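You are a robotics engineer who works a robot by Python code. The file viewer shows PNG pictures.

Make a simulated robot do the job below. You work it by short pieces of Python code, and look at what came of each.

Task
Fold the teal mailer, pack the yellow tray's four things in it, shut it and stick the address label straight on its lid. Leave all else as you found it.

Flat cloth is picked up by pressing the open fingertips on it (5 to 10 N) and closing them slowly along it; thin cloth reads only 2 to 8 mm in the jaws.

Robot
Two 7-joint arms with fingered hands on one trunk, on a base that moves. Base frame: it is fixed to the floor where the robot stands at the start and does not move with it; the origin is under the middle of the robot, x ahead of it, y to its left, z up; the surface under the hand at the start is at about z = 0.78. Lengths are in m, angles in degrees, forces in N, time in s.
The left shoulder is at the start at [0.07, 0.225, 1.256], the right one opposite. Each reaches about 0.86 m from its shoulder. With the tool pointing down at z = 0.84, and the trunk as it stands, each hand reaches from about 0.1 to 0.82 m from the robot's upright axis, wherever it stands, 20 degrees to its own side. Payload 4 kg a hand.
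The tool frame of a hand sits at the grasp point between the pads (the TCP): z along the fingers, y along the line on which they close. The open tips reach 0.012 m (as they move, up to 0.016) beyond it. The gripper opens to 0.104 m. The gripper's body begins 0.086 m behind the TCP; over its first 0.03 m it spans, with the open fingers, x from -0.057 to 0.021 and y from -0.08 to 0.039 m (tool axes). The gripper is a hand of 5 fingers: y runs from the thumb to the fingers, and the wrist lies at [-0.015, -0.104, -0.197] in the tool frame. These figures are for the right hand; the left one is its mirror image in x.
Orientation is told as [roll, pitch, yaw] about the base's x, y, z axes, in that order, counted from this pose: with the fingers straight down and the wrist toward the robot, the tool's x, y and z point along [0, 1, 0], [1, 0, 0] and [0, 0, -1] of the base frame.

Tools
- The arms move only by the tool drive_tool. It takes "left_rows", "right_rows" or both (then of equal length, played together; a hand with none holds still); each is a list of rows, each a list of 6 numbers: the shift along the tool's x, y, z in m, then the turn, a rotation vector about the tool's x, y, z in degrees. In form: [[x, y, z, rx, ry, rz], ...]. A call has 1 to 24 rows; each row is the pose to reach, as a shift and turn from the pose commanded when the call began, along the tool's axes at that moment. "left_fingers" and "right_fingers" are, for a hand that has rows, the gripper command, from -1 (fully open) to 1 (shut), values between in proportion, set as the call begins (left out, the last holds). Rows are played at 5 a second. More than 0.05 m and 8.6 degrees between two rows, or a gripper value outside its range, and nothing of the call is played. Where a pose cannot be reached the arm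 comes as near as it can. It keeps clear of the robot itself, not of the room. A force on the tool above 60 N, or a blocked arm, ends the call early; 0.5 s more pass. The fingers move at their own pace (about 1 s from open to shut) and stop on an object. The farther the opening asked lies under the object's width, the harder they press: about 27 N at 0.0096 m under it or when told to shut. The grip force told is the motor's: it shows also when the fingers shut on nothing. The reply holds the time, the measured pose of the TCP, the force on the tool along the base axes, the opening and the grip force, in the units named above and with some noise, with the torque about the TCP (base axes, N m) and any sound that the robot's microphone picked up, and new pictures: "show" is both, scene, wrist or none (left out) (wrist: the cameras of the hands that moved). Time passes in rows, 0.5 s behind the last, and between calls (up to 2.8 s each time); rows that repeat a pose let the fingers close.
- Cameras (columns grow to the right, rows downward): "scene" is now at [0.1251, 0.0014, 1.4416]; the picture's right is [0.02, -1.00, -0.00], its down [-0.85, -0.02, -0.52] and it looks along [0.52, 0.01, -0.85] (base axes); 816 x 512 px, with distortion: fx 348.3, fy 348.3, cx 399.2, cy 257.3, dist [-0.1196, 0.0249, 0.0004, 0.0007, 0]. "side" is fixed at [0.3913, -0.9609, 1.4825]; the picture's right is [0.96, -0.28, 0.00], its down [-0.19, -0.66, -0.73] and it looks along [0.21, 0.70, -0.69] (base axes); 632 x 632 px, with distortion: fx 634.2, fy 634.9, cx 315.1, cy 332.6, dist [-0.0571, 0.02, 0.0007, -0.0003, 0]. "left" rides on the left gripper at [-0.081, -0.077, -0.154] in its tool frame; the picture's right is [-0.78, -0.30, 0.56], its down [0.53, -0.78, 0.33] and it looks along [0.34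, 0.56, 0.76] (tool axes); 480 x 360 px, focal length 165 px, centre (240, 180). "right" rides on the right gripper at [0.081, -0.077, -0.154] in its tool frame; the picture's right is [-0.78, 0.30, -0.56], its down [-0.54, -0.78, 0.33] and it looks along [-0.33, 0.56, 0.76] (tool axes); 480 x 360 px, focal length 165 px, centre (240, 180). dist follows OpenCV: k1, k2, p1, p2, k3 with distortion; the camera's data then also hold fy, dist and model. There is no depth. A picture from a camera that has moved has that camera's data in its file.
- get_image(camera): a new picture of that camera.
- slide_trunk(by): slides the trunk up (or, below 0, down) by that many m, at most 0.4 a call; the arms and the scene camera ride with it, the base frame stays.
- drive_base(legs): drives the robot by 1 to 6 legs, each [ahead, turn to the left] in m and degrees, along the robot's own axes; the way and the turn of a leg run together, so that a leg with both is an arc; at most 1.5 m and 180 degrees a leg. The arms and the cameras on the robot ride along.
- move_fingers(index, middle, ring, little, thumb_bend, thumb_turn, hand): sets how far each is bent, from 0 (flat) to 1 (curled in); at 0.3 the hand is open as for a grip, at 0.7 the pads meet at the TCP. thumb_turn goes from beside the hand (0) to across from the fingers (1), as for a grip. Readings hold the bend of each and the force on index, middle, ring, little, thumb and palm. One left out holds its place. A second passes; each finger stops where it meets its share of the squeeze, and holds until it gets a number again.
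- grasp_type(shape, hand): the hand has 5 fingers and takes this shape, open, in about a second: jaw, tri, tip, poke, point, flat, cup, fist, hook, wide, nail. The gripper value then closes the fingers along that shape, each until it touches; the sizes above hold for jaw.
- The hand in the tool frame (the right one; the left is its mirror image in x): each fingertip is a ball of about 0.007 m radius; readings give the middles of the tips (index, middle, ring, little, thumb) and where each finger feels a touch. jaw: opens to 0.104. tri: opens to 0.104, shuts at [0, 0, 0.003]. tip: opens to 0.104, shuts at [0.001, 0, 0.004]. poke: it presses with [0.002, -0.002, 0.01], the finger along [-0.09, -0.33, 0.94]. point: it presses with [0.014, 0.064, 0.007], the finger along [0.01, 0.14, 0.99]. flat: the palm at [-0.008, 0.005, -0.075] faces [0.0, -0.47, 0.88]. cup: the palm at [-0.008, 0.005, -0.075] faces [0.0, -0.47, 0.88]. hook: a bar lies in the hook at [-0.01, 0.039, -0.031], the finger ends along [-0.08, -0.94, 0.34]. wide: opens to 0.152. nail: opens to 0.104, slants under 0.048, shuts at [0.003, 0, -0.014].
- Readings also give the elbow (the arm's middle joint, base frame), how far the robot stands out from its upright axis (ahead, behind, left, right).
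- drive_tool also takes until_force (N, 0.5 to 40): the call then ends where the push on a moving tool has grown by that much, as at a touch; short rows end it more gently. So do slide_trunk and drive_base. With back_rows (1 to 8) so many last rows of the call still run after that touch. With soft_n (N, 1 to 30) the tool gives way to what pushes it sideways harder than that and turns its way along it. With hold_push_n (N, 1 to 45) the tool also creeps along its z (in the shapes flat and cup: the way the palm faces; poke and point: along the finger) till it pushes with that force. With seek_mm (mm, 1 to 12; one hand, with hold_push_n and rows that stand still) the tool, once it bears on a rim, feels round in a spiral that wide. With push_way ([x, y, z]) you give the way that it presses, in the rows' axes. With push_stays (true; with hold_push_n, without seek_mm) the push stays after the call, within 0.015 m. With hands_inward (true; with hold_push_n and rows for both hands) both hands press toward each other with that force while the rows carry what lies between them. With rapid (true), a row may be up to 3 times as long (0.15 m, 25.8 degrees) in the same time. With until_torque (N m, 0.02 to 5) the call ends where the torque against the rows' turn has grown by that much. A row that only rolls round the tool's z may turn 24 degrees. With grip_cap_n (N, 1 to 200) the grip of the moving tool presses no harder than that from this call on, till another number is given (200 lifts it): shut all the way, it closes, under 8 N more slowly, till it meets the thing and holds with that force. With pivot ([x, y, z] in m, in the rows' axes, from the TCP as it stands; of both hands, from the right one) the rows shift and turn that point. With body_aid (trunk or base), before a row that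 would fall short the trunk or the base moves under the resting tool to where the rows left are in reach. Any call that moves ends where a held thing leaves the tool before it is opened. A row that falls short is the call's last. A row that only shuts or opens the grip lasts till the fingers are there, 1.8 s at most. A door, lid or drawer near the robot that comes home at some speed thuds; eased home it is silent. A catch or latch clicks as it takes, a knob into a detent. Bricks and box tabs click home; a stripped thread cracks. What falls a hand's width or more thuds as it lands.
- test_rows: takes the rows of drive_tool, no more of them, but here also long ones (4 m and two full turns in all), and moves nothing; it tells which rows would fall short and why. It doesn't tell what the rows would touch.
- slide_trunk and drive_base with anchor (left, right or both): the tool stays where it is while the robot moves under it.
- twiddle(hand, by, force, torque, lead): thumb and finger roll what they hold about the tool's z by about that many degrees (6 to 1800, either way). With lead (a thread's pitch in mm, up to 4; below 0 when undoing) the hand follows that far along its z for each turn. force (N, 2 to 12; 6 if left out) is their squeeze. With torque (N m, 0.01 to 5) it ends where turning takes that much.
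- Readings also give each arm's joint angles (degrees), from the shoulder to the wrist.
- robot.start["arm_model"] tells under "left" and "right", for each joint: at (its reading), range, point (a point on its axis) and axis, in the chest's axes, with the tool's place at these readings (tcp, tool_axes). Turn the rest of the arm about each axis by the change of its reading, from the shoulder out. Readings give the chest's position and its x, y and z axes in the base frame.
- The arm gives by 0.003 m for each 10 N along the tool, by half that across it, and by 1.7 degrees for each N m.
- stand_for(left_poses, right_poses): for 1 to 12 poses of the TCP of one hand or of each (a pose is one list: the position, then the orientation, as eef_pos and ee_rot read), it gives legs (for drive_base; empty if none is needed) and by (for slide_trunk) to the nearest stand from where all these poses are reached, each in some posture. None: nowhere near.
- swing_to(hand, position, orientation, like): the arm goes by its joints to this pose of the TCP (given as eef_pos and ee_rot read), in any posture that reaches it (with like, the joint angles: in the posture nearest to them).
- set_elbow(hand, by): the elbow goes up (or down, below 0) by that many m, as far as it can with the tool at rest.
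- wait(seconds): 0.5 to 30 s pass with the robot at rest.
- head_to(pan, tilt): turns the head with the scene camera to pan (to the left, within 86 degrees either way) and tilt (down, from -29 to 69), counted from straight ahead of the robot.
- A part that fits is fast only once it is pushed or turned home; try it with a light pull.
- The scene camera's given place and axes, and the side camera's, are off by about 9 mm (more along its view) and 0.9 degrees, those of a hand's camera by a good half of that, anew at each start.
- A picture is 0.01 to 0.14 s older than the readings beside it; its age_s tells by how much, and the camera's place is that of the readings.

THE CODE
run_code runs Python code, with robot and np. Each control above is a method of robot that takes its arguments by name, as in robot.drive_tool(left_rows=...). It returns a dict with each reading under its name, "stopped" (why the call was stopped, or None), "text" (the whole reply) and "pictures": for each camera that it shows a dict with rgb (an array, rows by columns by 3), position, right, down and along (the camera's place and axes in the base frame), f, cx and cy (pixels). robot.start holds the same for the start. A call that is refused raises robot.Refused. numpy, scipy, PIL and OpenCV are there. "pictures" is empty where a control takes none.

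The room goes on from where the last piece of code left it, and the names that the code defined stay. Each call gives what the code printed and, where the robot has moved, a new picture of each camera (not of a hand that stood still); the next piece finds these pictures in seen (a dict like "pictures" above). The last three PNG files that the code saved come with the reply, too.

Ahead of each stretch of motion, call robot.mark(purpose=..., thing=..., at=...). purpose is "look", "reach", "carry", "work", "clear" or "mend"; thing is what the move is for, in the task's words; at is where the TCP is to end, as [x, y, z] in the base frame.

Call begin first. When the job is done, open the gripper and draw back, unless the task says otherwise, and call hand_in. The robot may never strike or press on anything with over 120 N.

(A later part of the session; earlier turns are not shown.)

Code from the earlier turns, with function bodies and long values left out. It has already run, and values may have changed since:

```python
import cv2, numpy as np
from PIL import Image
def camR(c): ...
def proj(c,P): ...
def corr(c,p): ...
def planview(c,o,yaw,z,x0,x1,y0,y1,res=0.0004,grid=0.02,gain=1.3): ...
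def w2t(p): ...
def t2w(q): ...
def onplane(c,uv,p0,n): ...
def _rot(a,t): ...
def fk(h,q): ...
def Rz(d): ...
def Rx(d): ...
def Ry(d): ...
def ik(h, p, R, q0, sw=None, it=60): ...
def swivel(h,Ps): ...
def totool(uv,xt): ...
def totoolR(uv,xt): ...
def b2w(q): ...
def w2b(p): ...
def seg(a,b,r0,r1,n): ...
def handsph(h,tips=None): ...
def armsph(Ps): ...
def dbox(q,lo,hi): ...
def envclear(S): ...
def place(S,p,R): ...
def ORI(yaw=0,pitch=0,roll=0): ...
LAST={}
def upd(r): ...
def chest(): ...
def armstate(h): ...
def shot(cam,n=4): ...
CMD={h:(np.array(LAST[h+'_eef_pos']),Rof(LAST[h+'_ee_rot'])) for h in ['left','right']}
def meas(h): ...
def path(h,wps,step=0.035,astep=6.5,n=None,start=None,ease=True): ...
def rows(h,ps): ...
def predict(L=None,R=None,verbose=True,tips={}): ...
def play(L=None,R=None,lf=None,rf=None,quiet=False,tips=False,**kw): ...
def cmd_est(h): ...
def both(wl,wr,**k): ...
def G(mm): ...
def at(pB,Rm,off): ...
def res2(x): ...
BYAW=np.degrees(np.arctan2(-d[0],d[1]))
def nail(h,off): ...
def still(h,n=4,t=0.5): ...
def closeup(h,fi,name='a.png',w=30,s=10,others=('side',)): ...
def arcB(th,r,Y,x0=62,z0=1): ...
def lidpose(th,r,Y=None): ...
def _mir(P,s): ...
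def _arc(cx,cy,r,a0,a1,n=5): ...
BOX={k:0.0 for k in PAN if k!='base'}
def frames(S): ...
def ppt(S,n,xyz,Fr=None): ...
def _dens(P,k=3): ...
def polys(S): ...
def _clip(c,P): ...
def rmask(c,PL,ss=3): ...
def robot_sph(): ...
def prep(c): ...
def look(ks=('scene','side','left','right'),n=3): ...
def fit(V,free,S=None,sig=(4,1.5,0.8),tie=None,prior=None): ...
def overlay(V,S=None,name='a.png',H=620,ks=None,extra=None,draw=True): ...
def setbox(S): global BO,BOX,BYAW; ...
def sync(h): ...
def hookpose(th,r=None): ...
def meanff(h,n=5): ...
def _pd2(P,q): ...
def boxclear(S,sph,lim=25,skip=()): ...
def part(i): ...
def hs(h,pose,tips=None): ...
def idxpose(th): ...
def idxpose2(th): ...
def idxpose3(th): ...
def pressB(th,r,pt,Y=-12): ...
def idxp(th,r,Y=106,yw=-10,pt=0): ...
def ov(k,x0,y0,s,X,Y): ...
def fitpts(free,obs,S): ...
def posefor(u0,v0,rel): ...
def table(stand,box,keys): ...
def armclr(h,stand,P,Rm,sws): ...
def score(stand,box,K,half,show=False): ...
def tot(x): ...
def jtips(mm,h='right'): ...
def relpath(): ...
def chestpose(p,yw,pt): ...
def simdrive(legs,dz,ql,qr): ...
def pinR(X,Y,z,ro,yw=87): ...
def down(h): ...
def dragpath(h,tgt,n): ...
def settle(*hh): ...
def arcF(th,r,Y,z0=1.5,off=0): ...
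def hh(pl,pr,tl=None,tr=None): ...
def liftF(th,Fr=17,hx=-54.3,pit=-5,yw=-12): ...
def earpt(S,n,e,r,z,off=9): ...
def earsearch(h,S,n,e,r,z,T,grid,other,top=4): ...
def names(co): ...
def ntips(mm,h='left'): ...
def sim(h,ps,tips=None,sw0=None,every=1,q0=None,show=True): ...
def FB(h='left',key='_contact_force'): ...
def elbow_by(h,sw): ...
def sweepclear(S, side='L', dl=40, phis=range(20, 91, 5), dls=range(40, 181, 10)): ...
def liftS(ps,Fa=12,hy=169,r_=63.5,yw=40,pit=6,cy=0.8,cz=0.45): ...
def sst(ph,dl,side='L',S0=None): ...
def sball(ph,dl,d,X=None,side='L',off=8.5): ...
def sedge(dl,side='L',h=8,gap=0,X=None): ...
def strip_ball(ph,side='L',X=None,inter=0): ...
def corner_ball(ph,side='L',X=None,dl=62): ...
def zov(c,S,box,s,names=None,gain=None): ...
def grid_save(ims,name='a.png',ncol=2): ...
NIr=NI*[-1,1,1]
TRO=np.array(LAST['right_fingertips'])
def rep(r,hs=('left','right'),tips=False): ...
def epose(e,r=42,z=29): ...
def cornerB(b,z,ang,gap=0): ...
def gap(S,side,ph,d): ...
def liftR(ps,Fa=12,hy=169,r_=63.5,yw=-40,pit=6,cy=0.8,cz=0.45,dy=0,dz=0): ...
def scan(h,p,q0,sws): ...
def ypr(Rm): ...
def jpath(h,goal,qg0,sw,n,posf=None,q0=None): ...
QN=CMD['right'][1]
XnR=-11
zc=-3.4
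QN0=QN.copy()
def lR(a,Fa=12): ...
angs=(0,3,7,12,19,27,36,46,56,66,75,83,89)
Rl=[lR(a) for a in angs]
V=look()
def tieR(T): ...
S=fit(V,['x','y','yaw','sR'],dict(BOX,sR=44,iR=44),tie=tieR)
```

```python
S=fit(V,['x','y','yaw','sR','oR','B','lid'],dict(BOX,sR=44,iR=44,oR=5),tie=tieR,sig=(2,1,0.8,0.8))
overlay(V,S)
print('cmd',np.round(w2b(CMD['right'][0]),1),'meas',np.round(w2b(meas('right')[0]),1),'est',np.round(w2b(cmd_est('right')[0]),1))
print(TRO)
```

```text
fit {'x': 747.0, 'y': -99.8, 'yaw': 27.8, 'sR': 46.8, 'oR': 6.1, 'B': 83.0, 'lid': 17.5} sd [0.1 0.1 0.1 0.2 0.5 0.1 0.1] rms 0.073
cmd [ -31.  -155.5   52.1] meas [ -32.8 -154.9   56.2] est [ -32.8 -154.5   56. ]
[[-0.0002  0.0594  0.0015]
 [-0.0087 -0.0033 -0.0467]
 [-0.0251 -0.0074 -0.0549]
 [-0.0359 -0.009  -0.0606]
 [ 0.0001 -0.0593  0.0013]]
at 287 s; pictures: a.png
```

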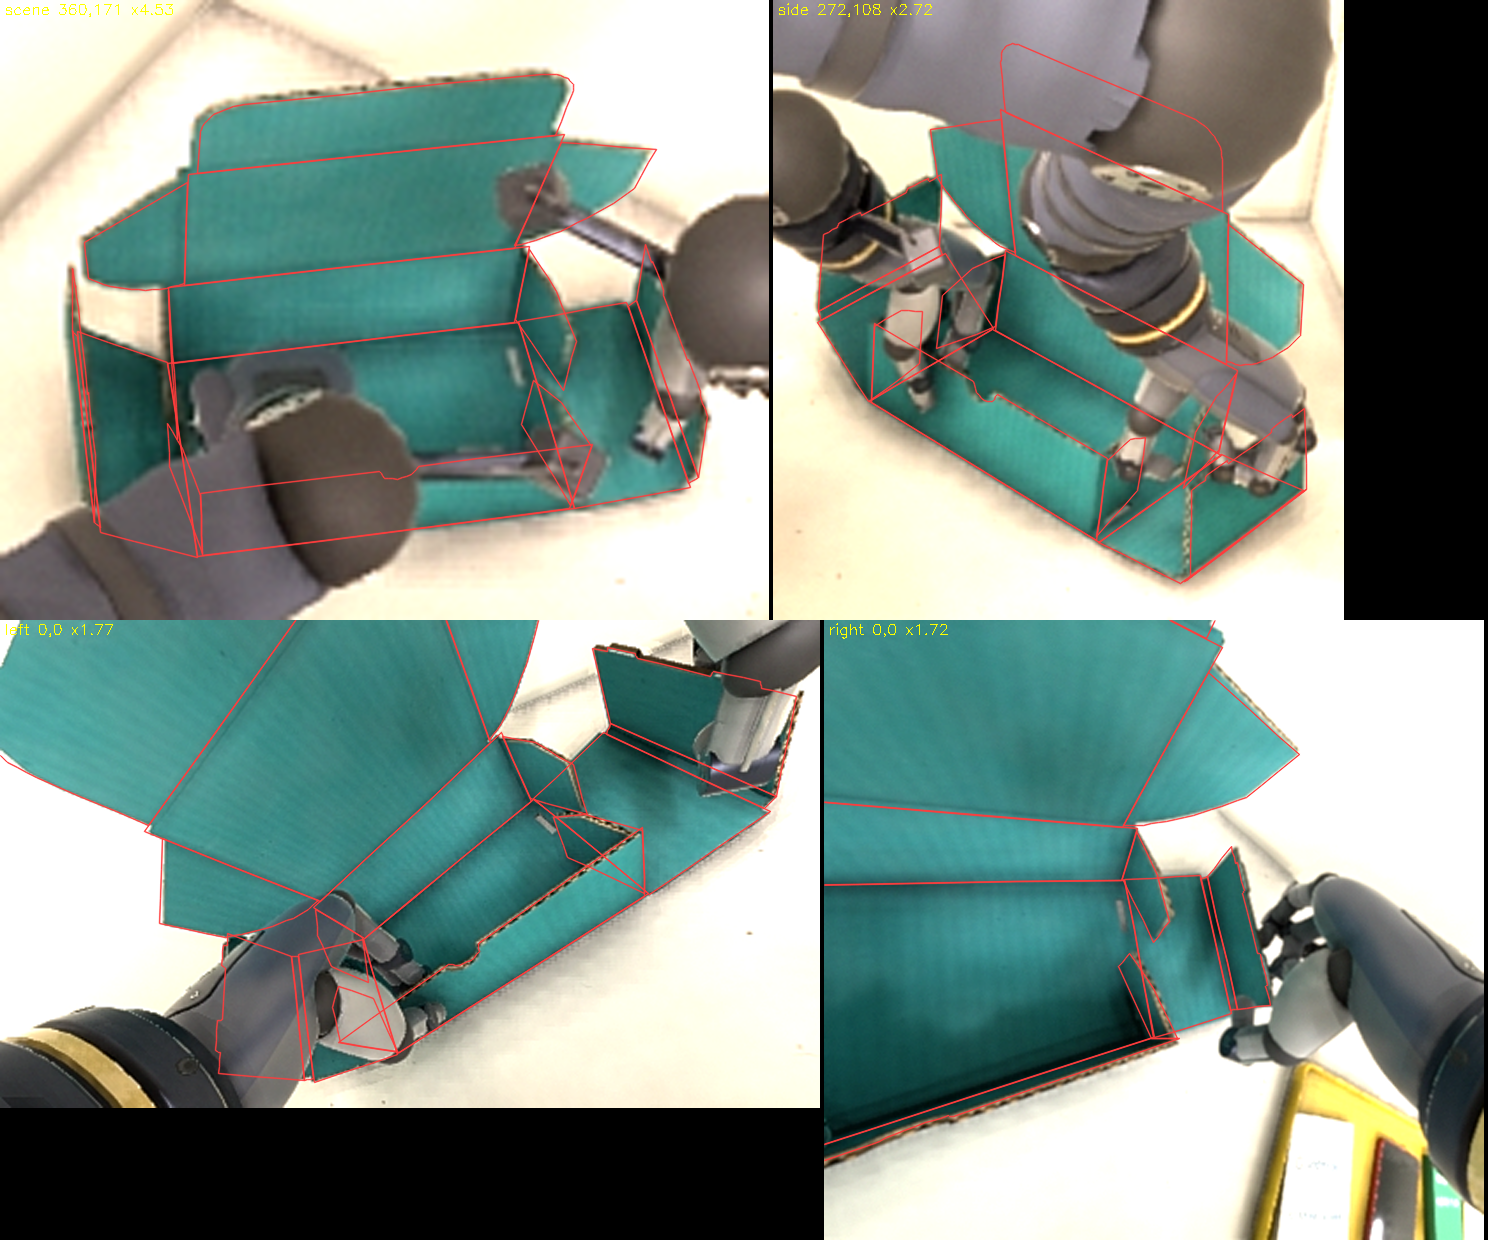

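```python
setbox(S); CMD['right']=cmd_est('right'); IR=TRO[0].copy()
print(np.round(w2b(CMD['right'][0]+CMD['right'][1]@IR)))
XP=-5
W=[at([8,-191,46],ORI(-28,13,3),IR),at([2,-188,35],ORI(-14,16,8),IR),at([-3,-185,19],ORI(-3,15,14),IR),at([XP,-182,7.8],ORI(3,13,17),IR)]
P1=path('right',W,step=0.014,astep=7.0,ease=False)
def pushball(ph,side='R',X=XP,dfl=2.0):
    sg=1 if side=='L' else -1; dl=np.interp(ph,[0,50,90],[72,68,58]); d=5*max(0,1-ph/45)
    a=np.radians(min(ph+dl,112)); S_=sst(ph,dl,side)
    c=w2b(ppt(S_,'i'+side,[X,sg*(173+d),0])[0]); return c+(8.5-dfl)*np.array([0,sg*np.sin(a),-np.cos(a)])
phs=(4,10,18,27,37,47,57,66,75,82,88,91)
P2=[at(pushball(ph),ORI(3+ph/91*20,13-ph/91*9,17+ph/91*1),IR) for ph in phs]
o=sim('right',P1+P2,TRO)
for p in P1: print(np.round(w2b(p[0]+p[1]@IR)),boxclear(sst(0,75,'R'),hs('right',p,TRO),lim=14),hh(CMD['left'],p,None,TRO))
for ph,p in zip(phs,P2): print(ph,np.round(w2b(p[0]+p[1]@IR),1),boxclear(sst(ph,66,'R'),hs('right',p,TRO),lim=14),hh(CMD['left'],p,None,TRO))
```

```text
[  10. -191.   48.]
   0 [ -38. -158.   60.] e0.000 q [71, 37, -116, 83, 41, -52, 103] sw110 arm ('board', 160) hand ('back', 90)
   1 [ -42. -163.   61.] e0.000 q [72, 39, -117, 83, 46, -45, 94] sw112 arm ('back', 167) hand ('back', 90)
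   2 [ -47. -168.   59.] e0.000 q [73, 41, -118, 82, 51, -38, 85] sw114 arm ('back', 154) hand ('back', 85)
   3 [ -52. -173.   54.] e0.000 q [73, 42, -120, 80, 58, -32, 74] sw117 arm ('back', 141) hand ('back', 79)
   4 [ -56. -178.   47.] e0.000 q [73, 43, -123, 77, 68, -24, 61] sw120 arm ('back', 129) hand ('back', 75)
   5 [ -60. -182.   35.] e0.000 q [72, 42, -125, 73, 87, -16, 37] sw124 arm ('back', 116) hand ('back', 71)
   6 [ -62. -185.   23.] e0.000 q [65, 44, -116, 68, 106, -17, 8] sw119 arm ('back', 107) hand ('back', 68)
   7 [ -62. -183.   27.] e0.000 q [66, 44, -116, 69, 106, -17, 8] sw118 arm ('back', 108) hand ('back', 70)
   8 [ -63. -183.   34.] e0.000 q [66, 45, -115, 70, 106, -17, 6] sw118 arm ('back', 107) hand ('back', 70)
   9 [ -63. -181.   42.] e0.000 q [66, 46, -114, 72, 106, -18, 4] sw117 arm ('back', 107) hand ('back', 71)
   10 [ -62. -178.   51.] e0.000 q [67, 47, -113, 73, 106, -19, 2] sw115 arm ('back', 107) hand ('back', 73)
   11 [ -62. -173.   60.] e0.000 q [67, 48, -112, 75, 107, -19, -1] sw114 arm ('back', 108) hand ('back', 76)
   12 [ -62. -167.   67.] e0.000 q [67, 49, -111, 76, 107, -20, -3] sw113 arm ('back', 110) hand ('back', 81)
   13 [ -62. -159.   73.] e0.000 q [67, 49, -110, 77, 108, -20, -6] sw112 arm ('back', 112) hand ('back', 85)
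   14 [ -61. -152.   77.] e0.000 q [67, 49, -109, 78, 108, -20, -8] sw111 arm ('back', 115) hand ('back', 91)
   15 [ -61. -143.   79.] e0.000 q [66, 49, -108, 78, 109, -21, -10] sw110 arm ('back', 117) hand ('back', 96)
   16 [ -60. -136.   80.] e0.000 q [65, 48, -107, 78, 109, -21, -12] sw109 arm ('back', 119) hand ('back', 100)
   17 [ -60. -131.   80.] e0.000 q [65, 48, -106, 78, 110, -21, -14] sw108 arm ('back', 121) hand ('back', 104)
   18 [ -59. -128.   79.] e0.000 q [64, 48, -105, 78, 110, -21, -15] sw107 arm ('back', 122) hand ('back', 106)
[  10. -192.   49.] {'iR': (-4, 'idx')} (66, 'cam', 'wrist')
[   8. -191.   46.] {'iR': (-5, 'idx')} (68, 'cam', 'cam')
[   6. -190.   43.] {'iR': (-7, 'idx')} (68, 'cam', 'cam')
[   3. -188.   37.] {'iR': (-7, 'idx')} (69, 'cam', 'cam')
[  -0. -187.   29.] {'iR': (-7, 'idx')} (72, 'cam', 'cam')
[  -3. -185.   19.] {'sR': (11, 'idxtip'), 'iR': (-7, 'idx')} (79, 'cam', 'cam')
[  -5. -182.    8.] {'oR': (9, 'idxtip'), 'sR': (3, 'idxtip'), 'iR': (-8, 'idx')} (87, 'cam', 'cam')
4 [  -5.  -178.8   12.9] {'oR': (6, 'idxtip'), 'sR': (0, 'idxtip'), 'iR': (-9, 'idx')} (86, 'cam', 'cam')
10 [  -5.  -177.1   20.1] {'oR': (6, 'idxtip'), 'sR': (-1, 'idxtip'), 'iR': (-10, 'idx')} (88, 'cam', 'cam')
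18 [  -5.  -173.8   29.3] {'oR': (5, 'idxtip'), 'sR': (-1, 'idxtip'), 'iR': (-3, 'idx')} (89, 'cam', 'cam')
27 [  -5.  -168.8   39.1] {'oR': (5, 'idxtip'), 'sR': (-1, 'idxtip'), 'iR': (-2, 'idxtip')} (91, 'cam', 'cam')
37 [  -5.  -161.7   48.8] {'oR': (4, 'idxtip'), 'sR': (-2, 'idxtip'), 'iR': (-2, 'idxtip')} (91, 'cam', 'cam')
47 [  -5.  -153.2   57.2] {'oR': (3, 'idxtip'), 'sR': (-2, 'idxtip'), 'iR': (-2, 'idxtip')} (91, 'cam', 'cam')
57 [  -5.  -143.4   64.1] {'oR': (3, 'idxtip'), 'sR': (-2, 'idxtip'), 'iR': (-2, 'idxtip')} (89, 'cam', 'cam')
66 [  -5.  -133.7   68.8] {'oR': (2, 'idxtip'), 'sR': (-1, 'idxtip'), 'iR': (-1, 'idxtip')} (87, 'cam', 'cam')
75 [  -5.  -123.3   72. ] {'oR': (2, 'idxtip'), 'sR': (-1, 'idxtip'), 'iR': (-1, 'idxtip')} (83, 'cam', 'cam')
82 [  -5.  -115.    73.3] {'oR': (1, 'idxtip'), 'sR': (-1, 'idxtip'), 'iR': (-1, 'idxtip')} (80, 'cam', 'cam')
88 [  -5.  -107.8   73.7] {'oR': (1, 'idxtip'), 'sR': (-1, 'idxtip'), 'iR': (-1, 'idxtip')} (76, 'cam', 'cam')
91 [  -5.  -104.2   73.6] {'oR': (1, 'idxtip'), 'sR': (-1, 'idxtip'), 'iR': (-1, 'idxtip')} (74, 'cam', 'cam')
at 287 s; pictures: none, as the robot has not moved
```

```python
def atips(yf,yt=-12,h='right'):
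    T_=np.array([[6,yf,5],[-11,yf,5.5],[-27.5,yf+1,1.5],[-42,yf+1,-13],[0,yt,2.7]])/1000
    if h=='left': T_[:,0]*=-1
    return T_
TA=atips(38); IA=TA[0]
def rollpath(side='R',X0=-24,X1=-28,yw0=23,yw1=84,tips=None,pit=-4):
    sg=1 if side=='L' else -1; I_=(TA if tips is None else tips)[0]; out=[]
    for f,dl,d in ((0.12,58,2),(0.26,60,9),(0.4,66,16),(0.54,74,22),(0.68,82,27),(0.82,90,31),(0.93,98,33),(1,106,34)):
        out.append((dl,at(sball(89,dl,d,X0+(X1-X0)*f,side),ORI(-sg*(yw0+(yw1-yw0)*f),4+(pit-4)*f,-sg*18*(1-f)),I_)))
    return out
RP=rollpath()
fin=[(b2w([-22,y,z]),ORI(88,0,0)) for y,z in ((-101,55),(-99.5,42),(-99.3,28))]
for sw in (110,90,75):
    print('sw',sw); o=sim('right',[CMD['right']]+P1+P2+[p for _,p in RP]+fin,TRO,sw0=sw,show=False)
    Q=np.array([a[1] for a in o]); print('  max step',np.round(np.abs(np.diff(Q,axis=0)).max(0)),'err',max(a[0] for a in o),'min|q6|',np.abs(Q[:,5]).min(),'arm',{k:min(a[3][k] for a in o) for k in o[0][3]},'end q',np.round(Q[-1]),'sw',[int(a[2]) for a in o[::4]])
for dl,p in RP: print(dl,np.round(w2b(p[0])),np.round(w2b(p[0]+p[1]@TA[4])),boxclear(sst(89,dl,'R'),hs('right',p,TA),lim=12),hh(CMD['left'],p,None,TA))
for dl,p in zip((122,137,148),fin): print(dl,boxclear(sst(90,dl,'R'),hs('right',p,TA),lim=12),hh(CMD['left'],p,None,TA))
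```

```text
sw 110
  max step [ 8.  5. 11.  6. 21.  8. 30.] err 1.941722798529467e-05 min|q6| 15.12030217793059 arm {'wall': 372, 'back': 62, 'board': 125, 'disp': 262} end q [  56.   23.  -87.   36.  122.  -60. -103.] sw [110, 118, 119, 115, 110, 104, 94, 91]
sw 90
  max step [ 3.  4.  2.  6. 15.  7. 21.] err 1.754367006367377e-05 min|q6| 25.509960524064162 arm {'wall': 372, 'back': 62, 'board': 116, 'disp': 262} end q [  53.   22.  -78.   36.  114.  -63. -102.] sw [90, 98, 103, 101, 98, 95, 87, 83]
sw 75
  max step [ 2.  4.  2.  6. 12.  6. 17.] err 1.6571497575222653e-05 min|q6| 33.728400762033424 arm {'wall': 372, 'back': 62, 'board': 101, 'disp': 262} end q [  50.   22.  -68.   36.  105.  -65. -101.] sw [75, 84, 89, 88, 86, 84, 77, 74]
58 [ -53. -129.   85.] [ -64. -134.   83.] {'oR': (6, 'idxtip'), 'sR': (1, 'idxtip'), 'iR': (0, 'idxtip')} (81, 'cam', 'cam')
60 [ -50. -126.   88.] [ -60. -133.   86.] {'oR': (7, 'midtip'), 'sR': (4, 'midtip'), 'iR': (1, 'idxtip')} (86, 'cam', 'cam')
66 [ -46. -122.   90.] [ -55. -130.   87.] {'oR': (9, 'midtip'), 'sR': (3, 'midtip'), 'iR': (0, 'idxtip')} (90, 'cam', 'cam')
74 [ -42. -116.   89.] [ -49. -126.   86.] {'oR': (11, 'ringtip'), 'sR': (5, 'ringtip'), 'iR': (0, 'midtip')} (85, 'idx', 'idx')
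82 [ -37. -111.   87.] [ -43. -122.   84.] {'sR': (9, 'ringtip'), 'iR': (-1, 'midtip')} (77, 'idx', 'idx')
90 [ -32. -107.   82.] [ -36. -118.   79.] {'oR': (11, 'thtip'), 'sR': (11, 'thtip'), 'iR': (-1, 'midtip')} (71, 'idx', 'idx')
98 [ -29. -104.   77.] [ -31. -115.   73.] {'oR': (5, 'thtip'), 'sR': (5, 'thtip'), 'iR': (-1, 'midtip')} (68, 'idx', 'idx')
106 [ -26. -102.   71.] [ -27. -114.   68.] {'oR': (1, 'thtip'), 'sR': (1, 'thtip'), 'iR': (0, 'midtip')} (65, 'idx', 'mid')
122 {'eFR': (12, 'thtip'), 'oR': (1, 'thtip'), 'sR': (6, 'thumb'), 'iR': (-7, 'midtip')} (64, 'idx', 'mid')
137 {'eFR': (11, 'thtip'), 'oR': (0, 'thtip'), 'sR': (8, 'thumb'), 'iR': (-4, 'midtip')} (65, 'idx', 'mid')
148 {'eFR': (10, 'thtip'), 'oR': (0, 'thtip'), 'iR': (-2, 'midtip')} (68, 'idx', 'idx')
at 287 s; pictures: none, as the robot has not moved
```

```python
W=[at([8,-192,46],ORI(-28,13,3),IR),at([2,-190,35],ORI(-14,17,8),IR),at([-3,-187,19],ORI(-3,17,15),IR),at([XP,-182.5,8.2],ORI(3,15,19),IR)]
P1=path('right',W,step=0.010,astep=5.5,ease=False)
robot.mark(purpose='work',thing='teal mailer: right side wall',at=list(map(float,P1[-1][0])))
r=play(R=P1,rf=-1,tips=True)
V=look()
S=fit(V,['x','y','yaw','sR','oR'],dict(BOX,sR=39,iR=39,oR=3),tie=tieR,sig=(3,1.5,0.8,0.8))
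overlay(V,S)
```

```text
t 289.5 stopped None
  right B [ -61.7 -189.1   24.7] rot [19.0, 15.0, 30.6] FB [ 0.44 -0.46  2.4 ] w 0.0976 ff [2.9, 0.0, 0.1, 0.0, 0.1, 0.1] q [61.0, 44.9, -106.8, 65.9, 107.0, -23.2, 4.4] sw 113 ('back', 95)
    touch [[-0.0054, 0.0549, 0.0103], None, None, None, None]
    tips B [[-15.5, -184.0, 8.6], [-53.4, -212.3, 66.1], [-55.5, -230.4, 68.9], [-55.7, -242.8, 72.4], [-120.0, -191.6, 38.3]]
fit {'x': 746.8, 'y': -99.9, 'yaw': 27.8, 'sR': 38.2, 'oR': 1.5} sd [0.1 0.1 0.1 0.1 0.3] rms 0.068
at 291 s; pictures: scene, right, side, a.png
```

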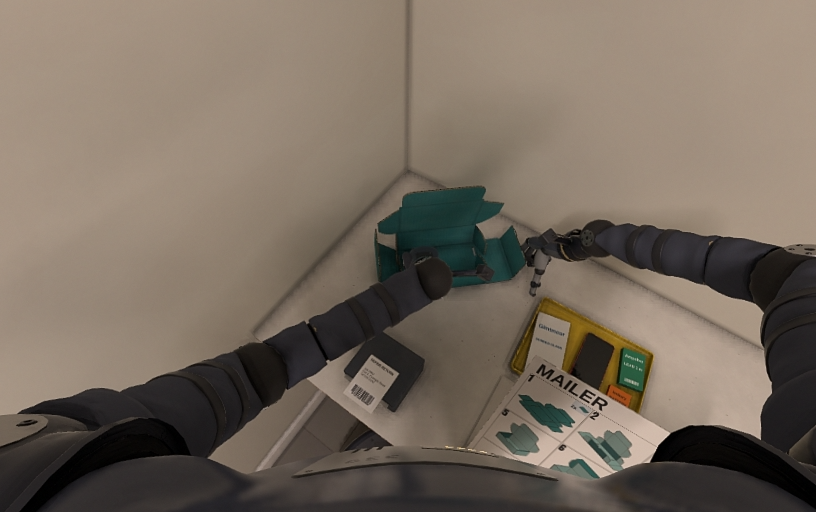

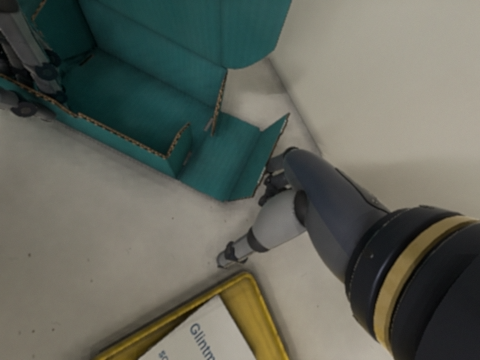

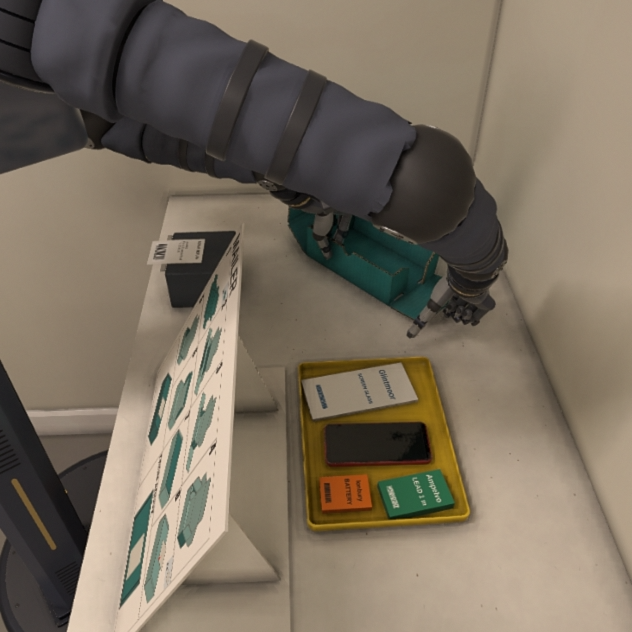

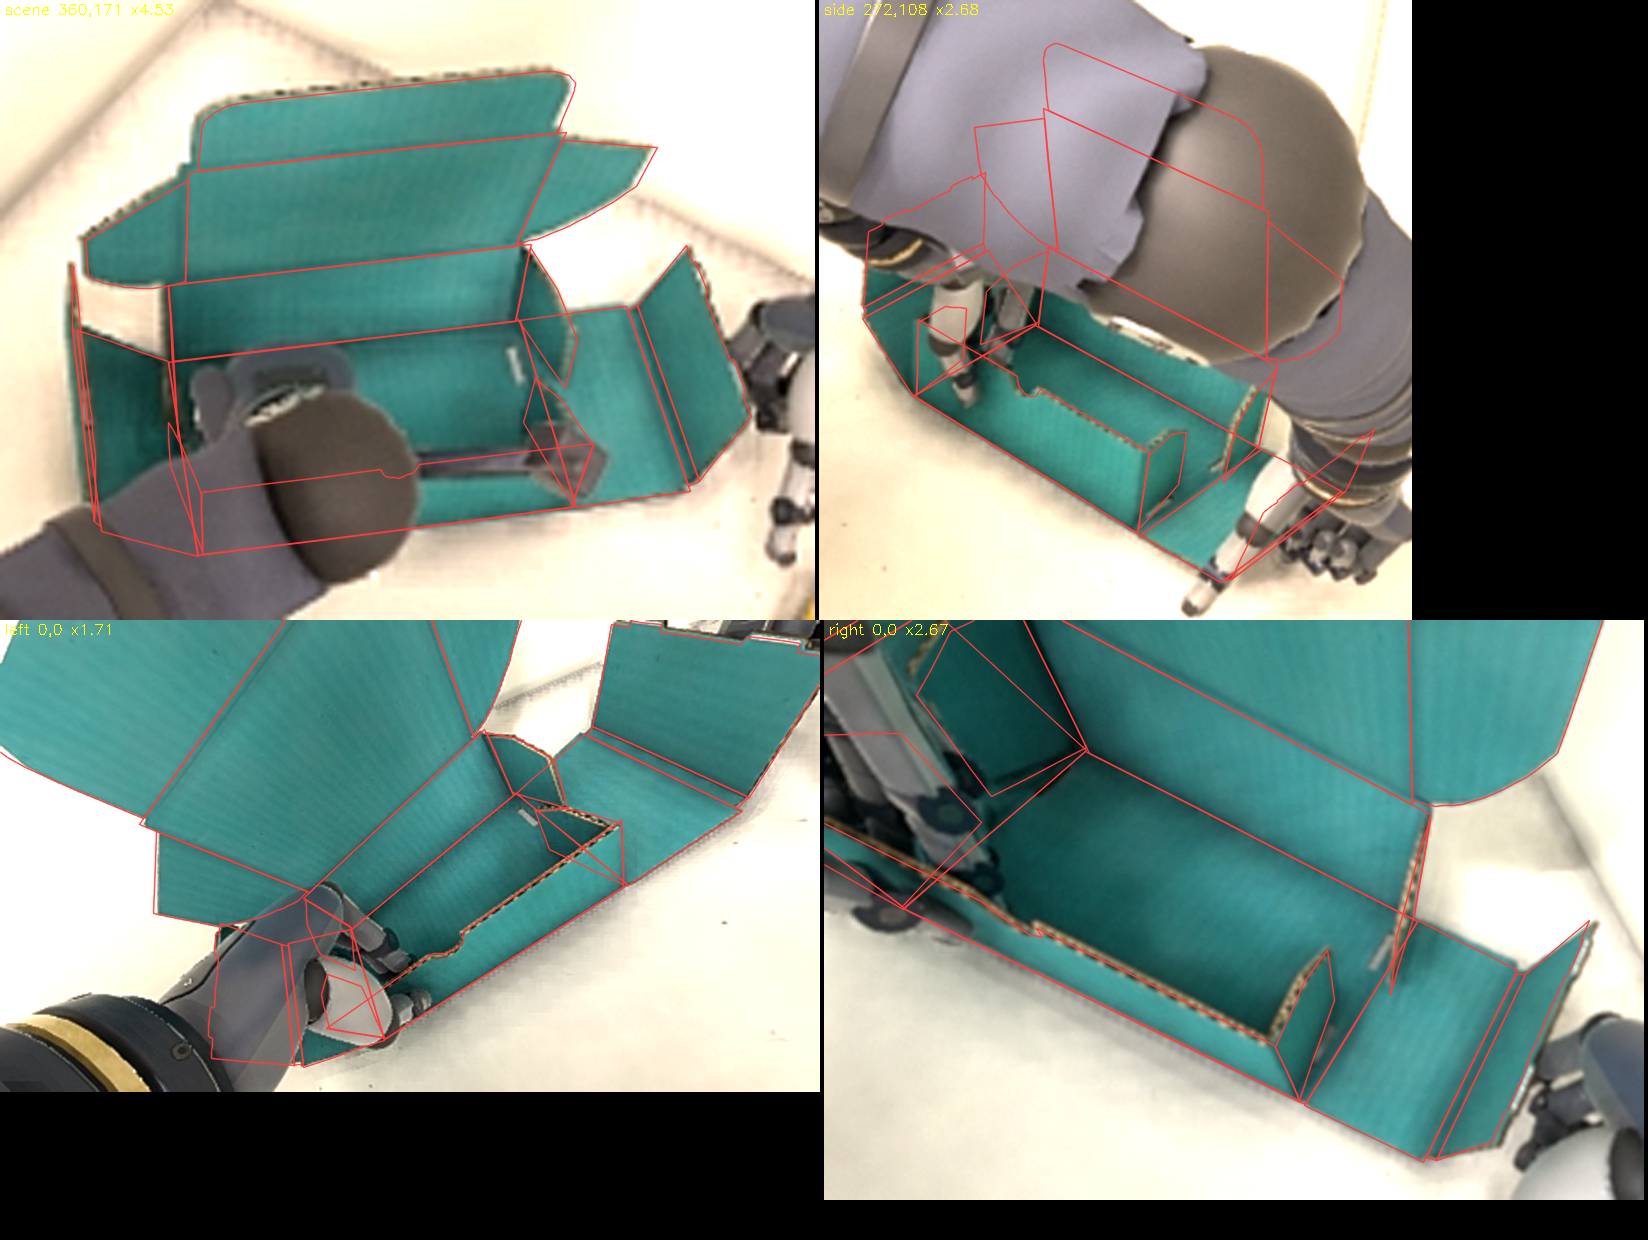

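```python
setbox(S)
print(LAST['right_fingertips'][0],'cmd',np.round(w2b(CMD['right'][0]),1),'meas',np.round(w2b(meas('right')[0]),1))
IRu=np.array([0.0003,0.057,0.0025])
phs=(0,3,8,15,24,34,45,56,66,75,82,87,90)
P2=[at(pushball(ph,X=-7)+[0,0,0.5 if ph<5 else -0.5],ORI(3+ph/90*20,15-ph/90*11,19-ph/90*1),IRu) for ph in phs]
print([np.round(w2b(p[0]+p[1]@IRu),1).tolist() for p in P2[:4]])
robot.mark(purpose='work',thing='teal mailer: right side wall',at=list(map(float,P2[-1][0])))
r=play(R=P2,tips=True)
V=look()
S=fit(V,['x','y','yaw','sR','oR','B','lid'],dict(BOX,sR=30,iR=30,oR=88,eBR=90),tie=tieR,sig=(3,1.5,0.8,0.8))
overlay(V,S)
```

```text
[0.0015, 0.049, 0.0043] cmd [ -61.7 -185.7   25. ] meas [ -61.4 -189.    24.7]
[[-7.0, -179.5, 8.6], [-7.0, -179.0, 12.2], [-7.0, -177.7, 17.2], [-7.0, -175.2, 25.4]]
t 293.8 stopped None
  right B [ -59.6 -128.7   78.6] rot [18.1, 4.1, 50.7] FB [-0.35 -1.74 -0.1 ] w 0.0912 ff [1.4, 0.0, 0.0, 0.0, 0.0, 0.0] q [61.3, 48.3, -100.4, 77.9, 106.9, -23.6, -14.3] sw 105 ('back', 121)
    touch [[0.0036, 0.0548, 0.0085], None, None, None, None]
    tips B [[-14.4, -108.6, 70.6], [-51.4, -150.2, 121.0], [-47.6, -168.0, 123.4], [-44.1, -179.9, 126.9], [-114.9, -151.7, 80.9]]
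fit {'x': 748.2, 'y': -100.3, 'yaw': 27.9, 'sR': 16.7, 'oR': 91.3, 'B': 79.6, 'lid': 18.6} sd [0.1 0.2 0.1 1.5 0.2 0.1 0.1] rms 0.077
at 295 s; pictures: scene, right, side, a.png
```

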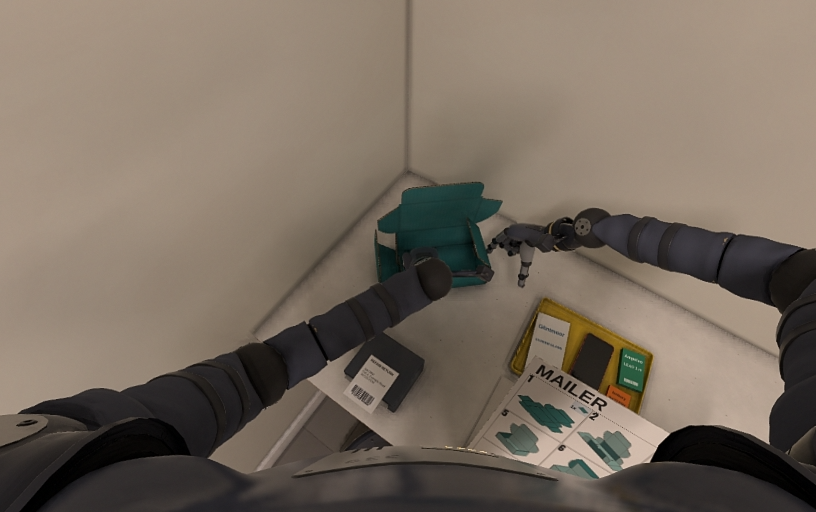

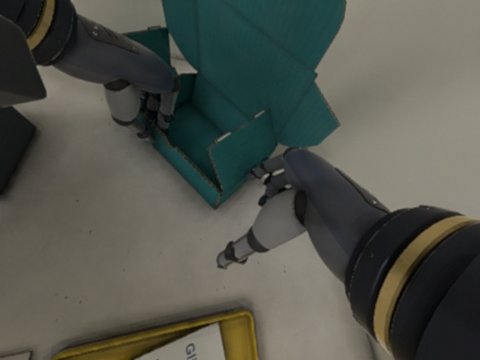

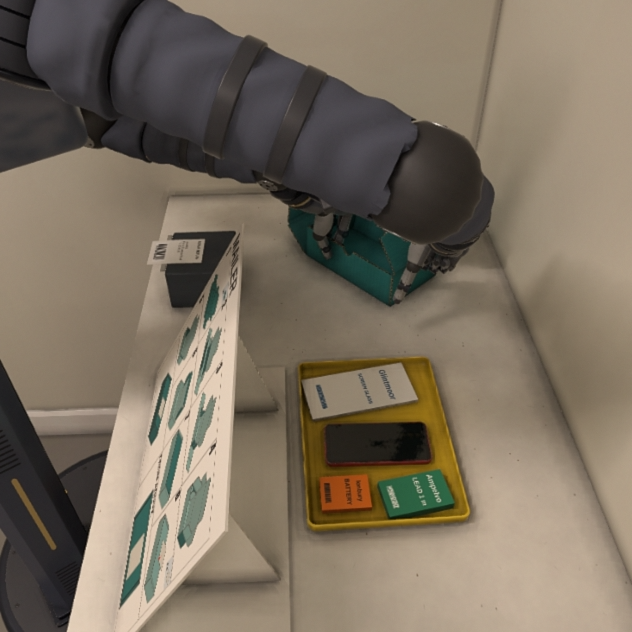

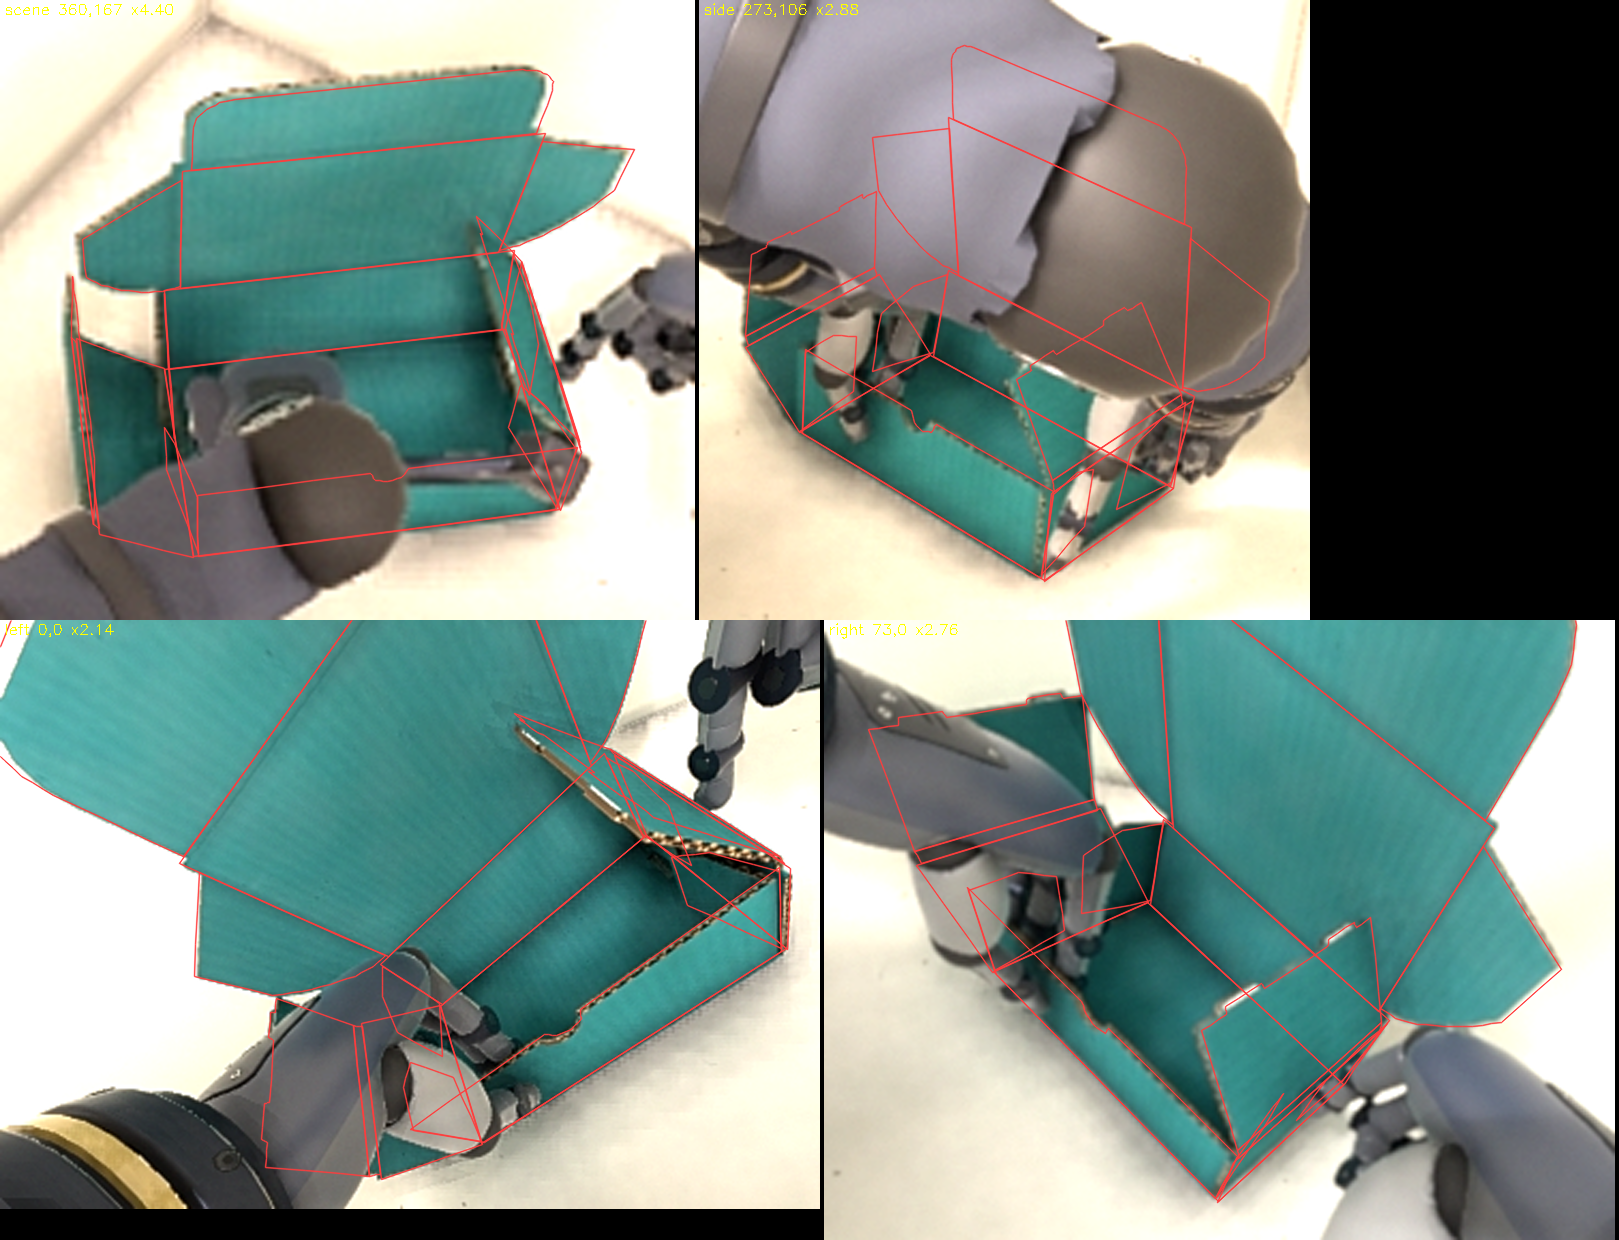

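```python
p0L=meas('left')[0]
robot.mark(purpose='work',thing='teal mailer: front wall',at=list(map(float,p0L+Rz(BYAW)@[-0.0038,0,0])))
r=robot.drive_tool(left_rows=[[0,-0.0015,0,0,0,0],[0,-0.003,0,0,0,0],[0,-0.004,0,0,0,0]],hold_push_n=28,push_stays=True); rep(r,tips=True)
CMD['left']=cmd_est('left')
V=look()
S=fit(V,['x','y','yaw','sR','oR','B','lid'],dict(S,F=88,x=747,y=-99.8),tie=tieR,sig=(1.5,0.8,0.8))
ims=[]
for k,w in (('left',40),('right',40)):
    c=V[k]; u,v=proj(c,ppt(S,'F',[-115,-95]))[0].astype(int); s=800/(2*w)
    im=zov(c,S,(u-w,v-w,u+w,v+w),s,names=['iR','oR'])
    for e,col in ((86,(0,128,255)),(92,(255,255,0))):
        P=ppt(dict(S,F=e),'F',[(-124,-40),(-124,-100),(-61.5,-100),(-61.5,-40)]); cv2.polylines(im,[np.round((proj(c,P)-[u-w,v-w]+0.5)*s).astype(np.int32)],False,col,1,cv2.LINE_AA)
    ims.append(im)
Image.fromarray(np.hstack(ims)).save('b.png')
```

```text
t 296.0 stopped None
  left B [-57.1  45.   38.6] rot [-0.7, -0.5, 23.9] FB [-0.69  3.19 28.4 ] w 0.0002 ff [17.8, 10.2, 2.2, 0.1, 28.7, 0.0] q [25.4, 2.1, -60.6, 75.5, -11.0, -70.3, 68.5] sw 30 ('disp', 123)
    touch [[-0.0057, -0.0047, 0.003], [0.0092, -0.0063, 0.0029], [0.0272, -0.0067, -0.0008], None, [0.0001, -0.0091, 0.0021]]
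    tips B [[-59.1, 39.3, 36.1], [-58.8, 54.3, 36.0], [-57.6, 71.8, 39.3], [-52.0, 87.1, 49.8], [-70.0, 45.2, 36.8]]
  right B [ -59.5 -129.1   78.6] rot [18.1, 4.2, 50.7] FB [-0.78 -0.83  0.6 ] w 0.0909 ff [1.0, 0.0, 0.1, 0.0, 0.0, 0.0] q [61.3, 48.3, -100.4, 77.9, 106.9, -23.6, -14.3] sw 105 ('back', 121)
    touch [[0.004, 0.056, 0.0089], None, None, None, None]
    tips B [[-14.3, -109.0, 70.5], [-51.2, -150.5, 121.0], [-47.4, -168.4, 123.4], [-43.9, -180.3, 126.9], [-114.8, -152.1, 81.0]]
fit {'x': 748.9, 'y': -99.7, 'yaw': 27.8, 'sR': 15.0, 'oR': 91.2, 'B': 79.8, 'lid': 18.5} sd [0.2 0.2 0.1 1.6 0.2 0.1 0.1] rms 0.078
at 297 s; pictures: scene, left, side, b.png
```

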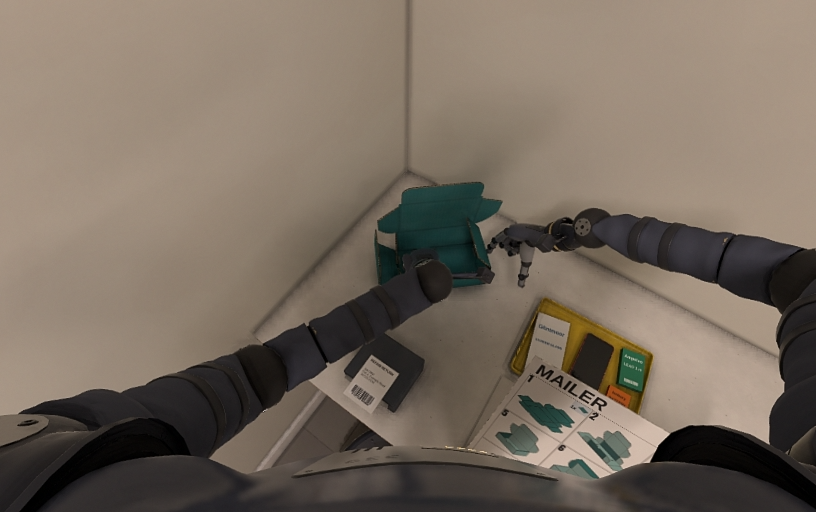

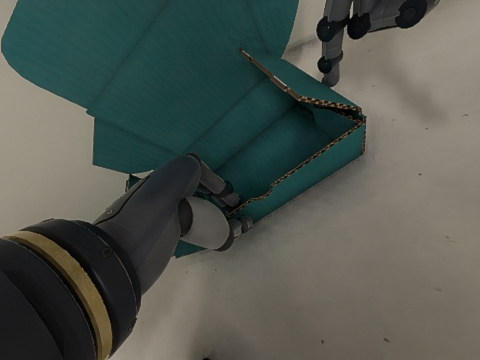

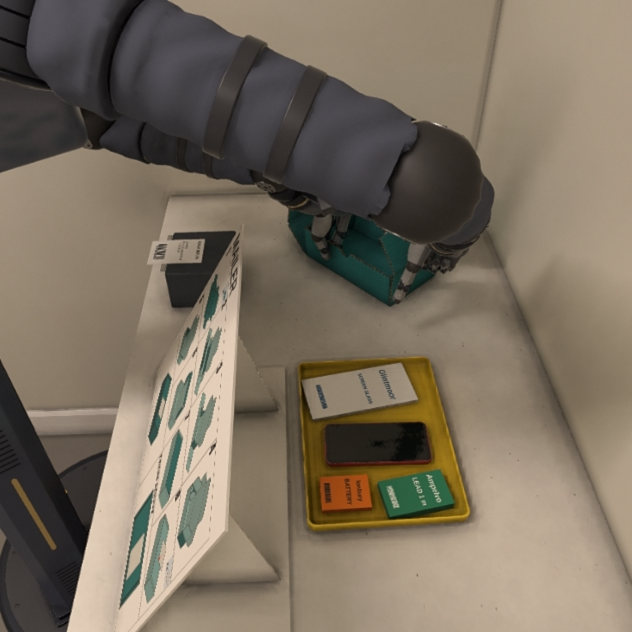

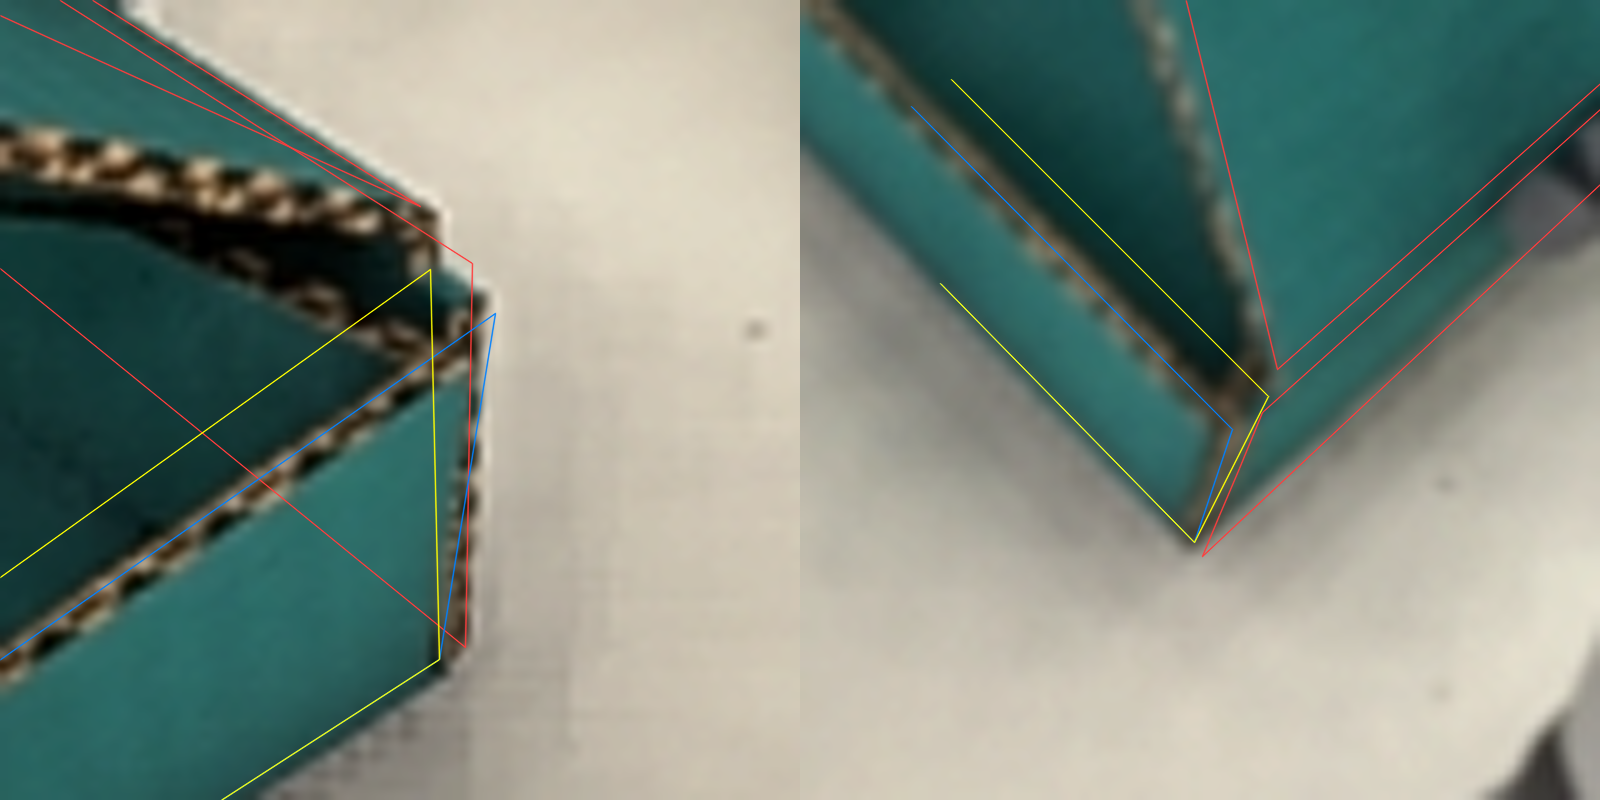

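```python
setbox(dict(S,x=747.3,y=-99.9,yaw=27.8,F=87,sR=21,iR=21,oR=90.5,eBR=90))
robot.mark(purpose='work',thing='teal mailer: right inner wall',at=list(map(float,CMD['right'][0])))
r=robot.move_fingers(index=0.455,middle=0.455,ring=0.455,little=0.455,thumb_bend=0.66,thumb_turn=1.0,hand='right'); rep(r,tips=True)
print(LAST['right_fingertips'],LAST['right_bend'],LAST['right_shape'],LAST.get('left_still pressing with'),r.get('left_still pressing with'))
V=look()
overlay(V,BOX)
```

```text
t 298.3 stopped None
  left B [-57.7  44.2  38.6] rot [-0.8, -0.2, 23.9] FB [-3.09  1.86 28.1 ] w 0.0002 ff [18.4, 9.4, 2.1, 0.0, 29.3, 0.0] q [25.3, 2.1, -60.6, 75.6, -10.9, -70.4, 68.5] sw 30 ('disp', 123)
    touch [[-0.0063, -0.007, 0.0025], [0.0086, -0.0057, 0.0031], [0.0274, -0.008, -0.001], None, [0.0003, -0.0087, 0.0022]]
    tips B [[-60.4, 38.5, 36.3], [-58.5, 52.8, 36.8], [-58.8, 71.9, 40.3], [-52.5, 86.3, 49.7], [-71.8, 43.9, 36.6]]
  right B [ -57.9 -129.9   77.9] rot [18.0, 3.9, 50.4] FB [-0.08 -1.43 -0.4 ] w 0.0343 ff [1.1, 0.0, 0.1, 0.0, 0.0, 0.2] q [61.4, 48.4, -100.5, 78.0, 106.7, -23.3, -13.9] sw 105 ('back', 121)
    touch [[0.0132, 0.0414, 0.0068], None, None, None, None]
    tips B [[-29.9, -108.2, 74.6], [-39.3, -138.8, 91.6], [-38.0, -158.8, 94.9], [-36.2, -174.5, 101.9], [-70.5, -134.4, 75.1]]
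[[0.0085, 0.0343, 0.0038], [-0.0101, 0.0128, -0.0186], [-0.0272, 0.0061, -0.0272], [-0.0396, 0.0012, -0.0382], [-0.0005, -0.0132, 0.0037]] [0.48, 0.75, 0.78, 0.81, 0.66, 1.0] fingers 28 28
at 299 s; pictures: scene, right, side, a.png
```

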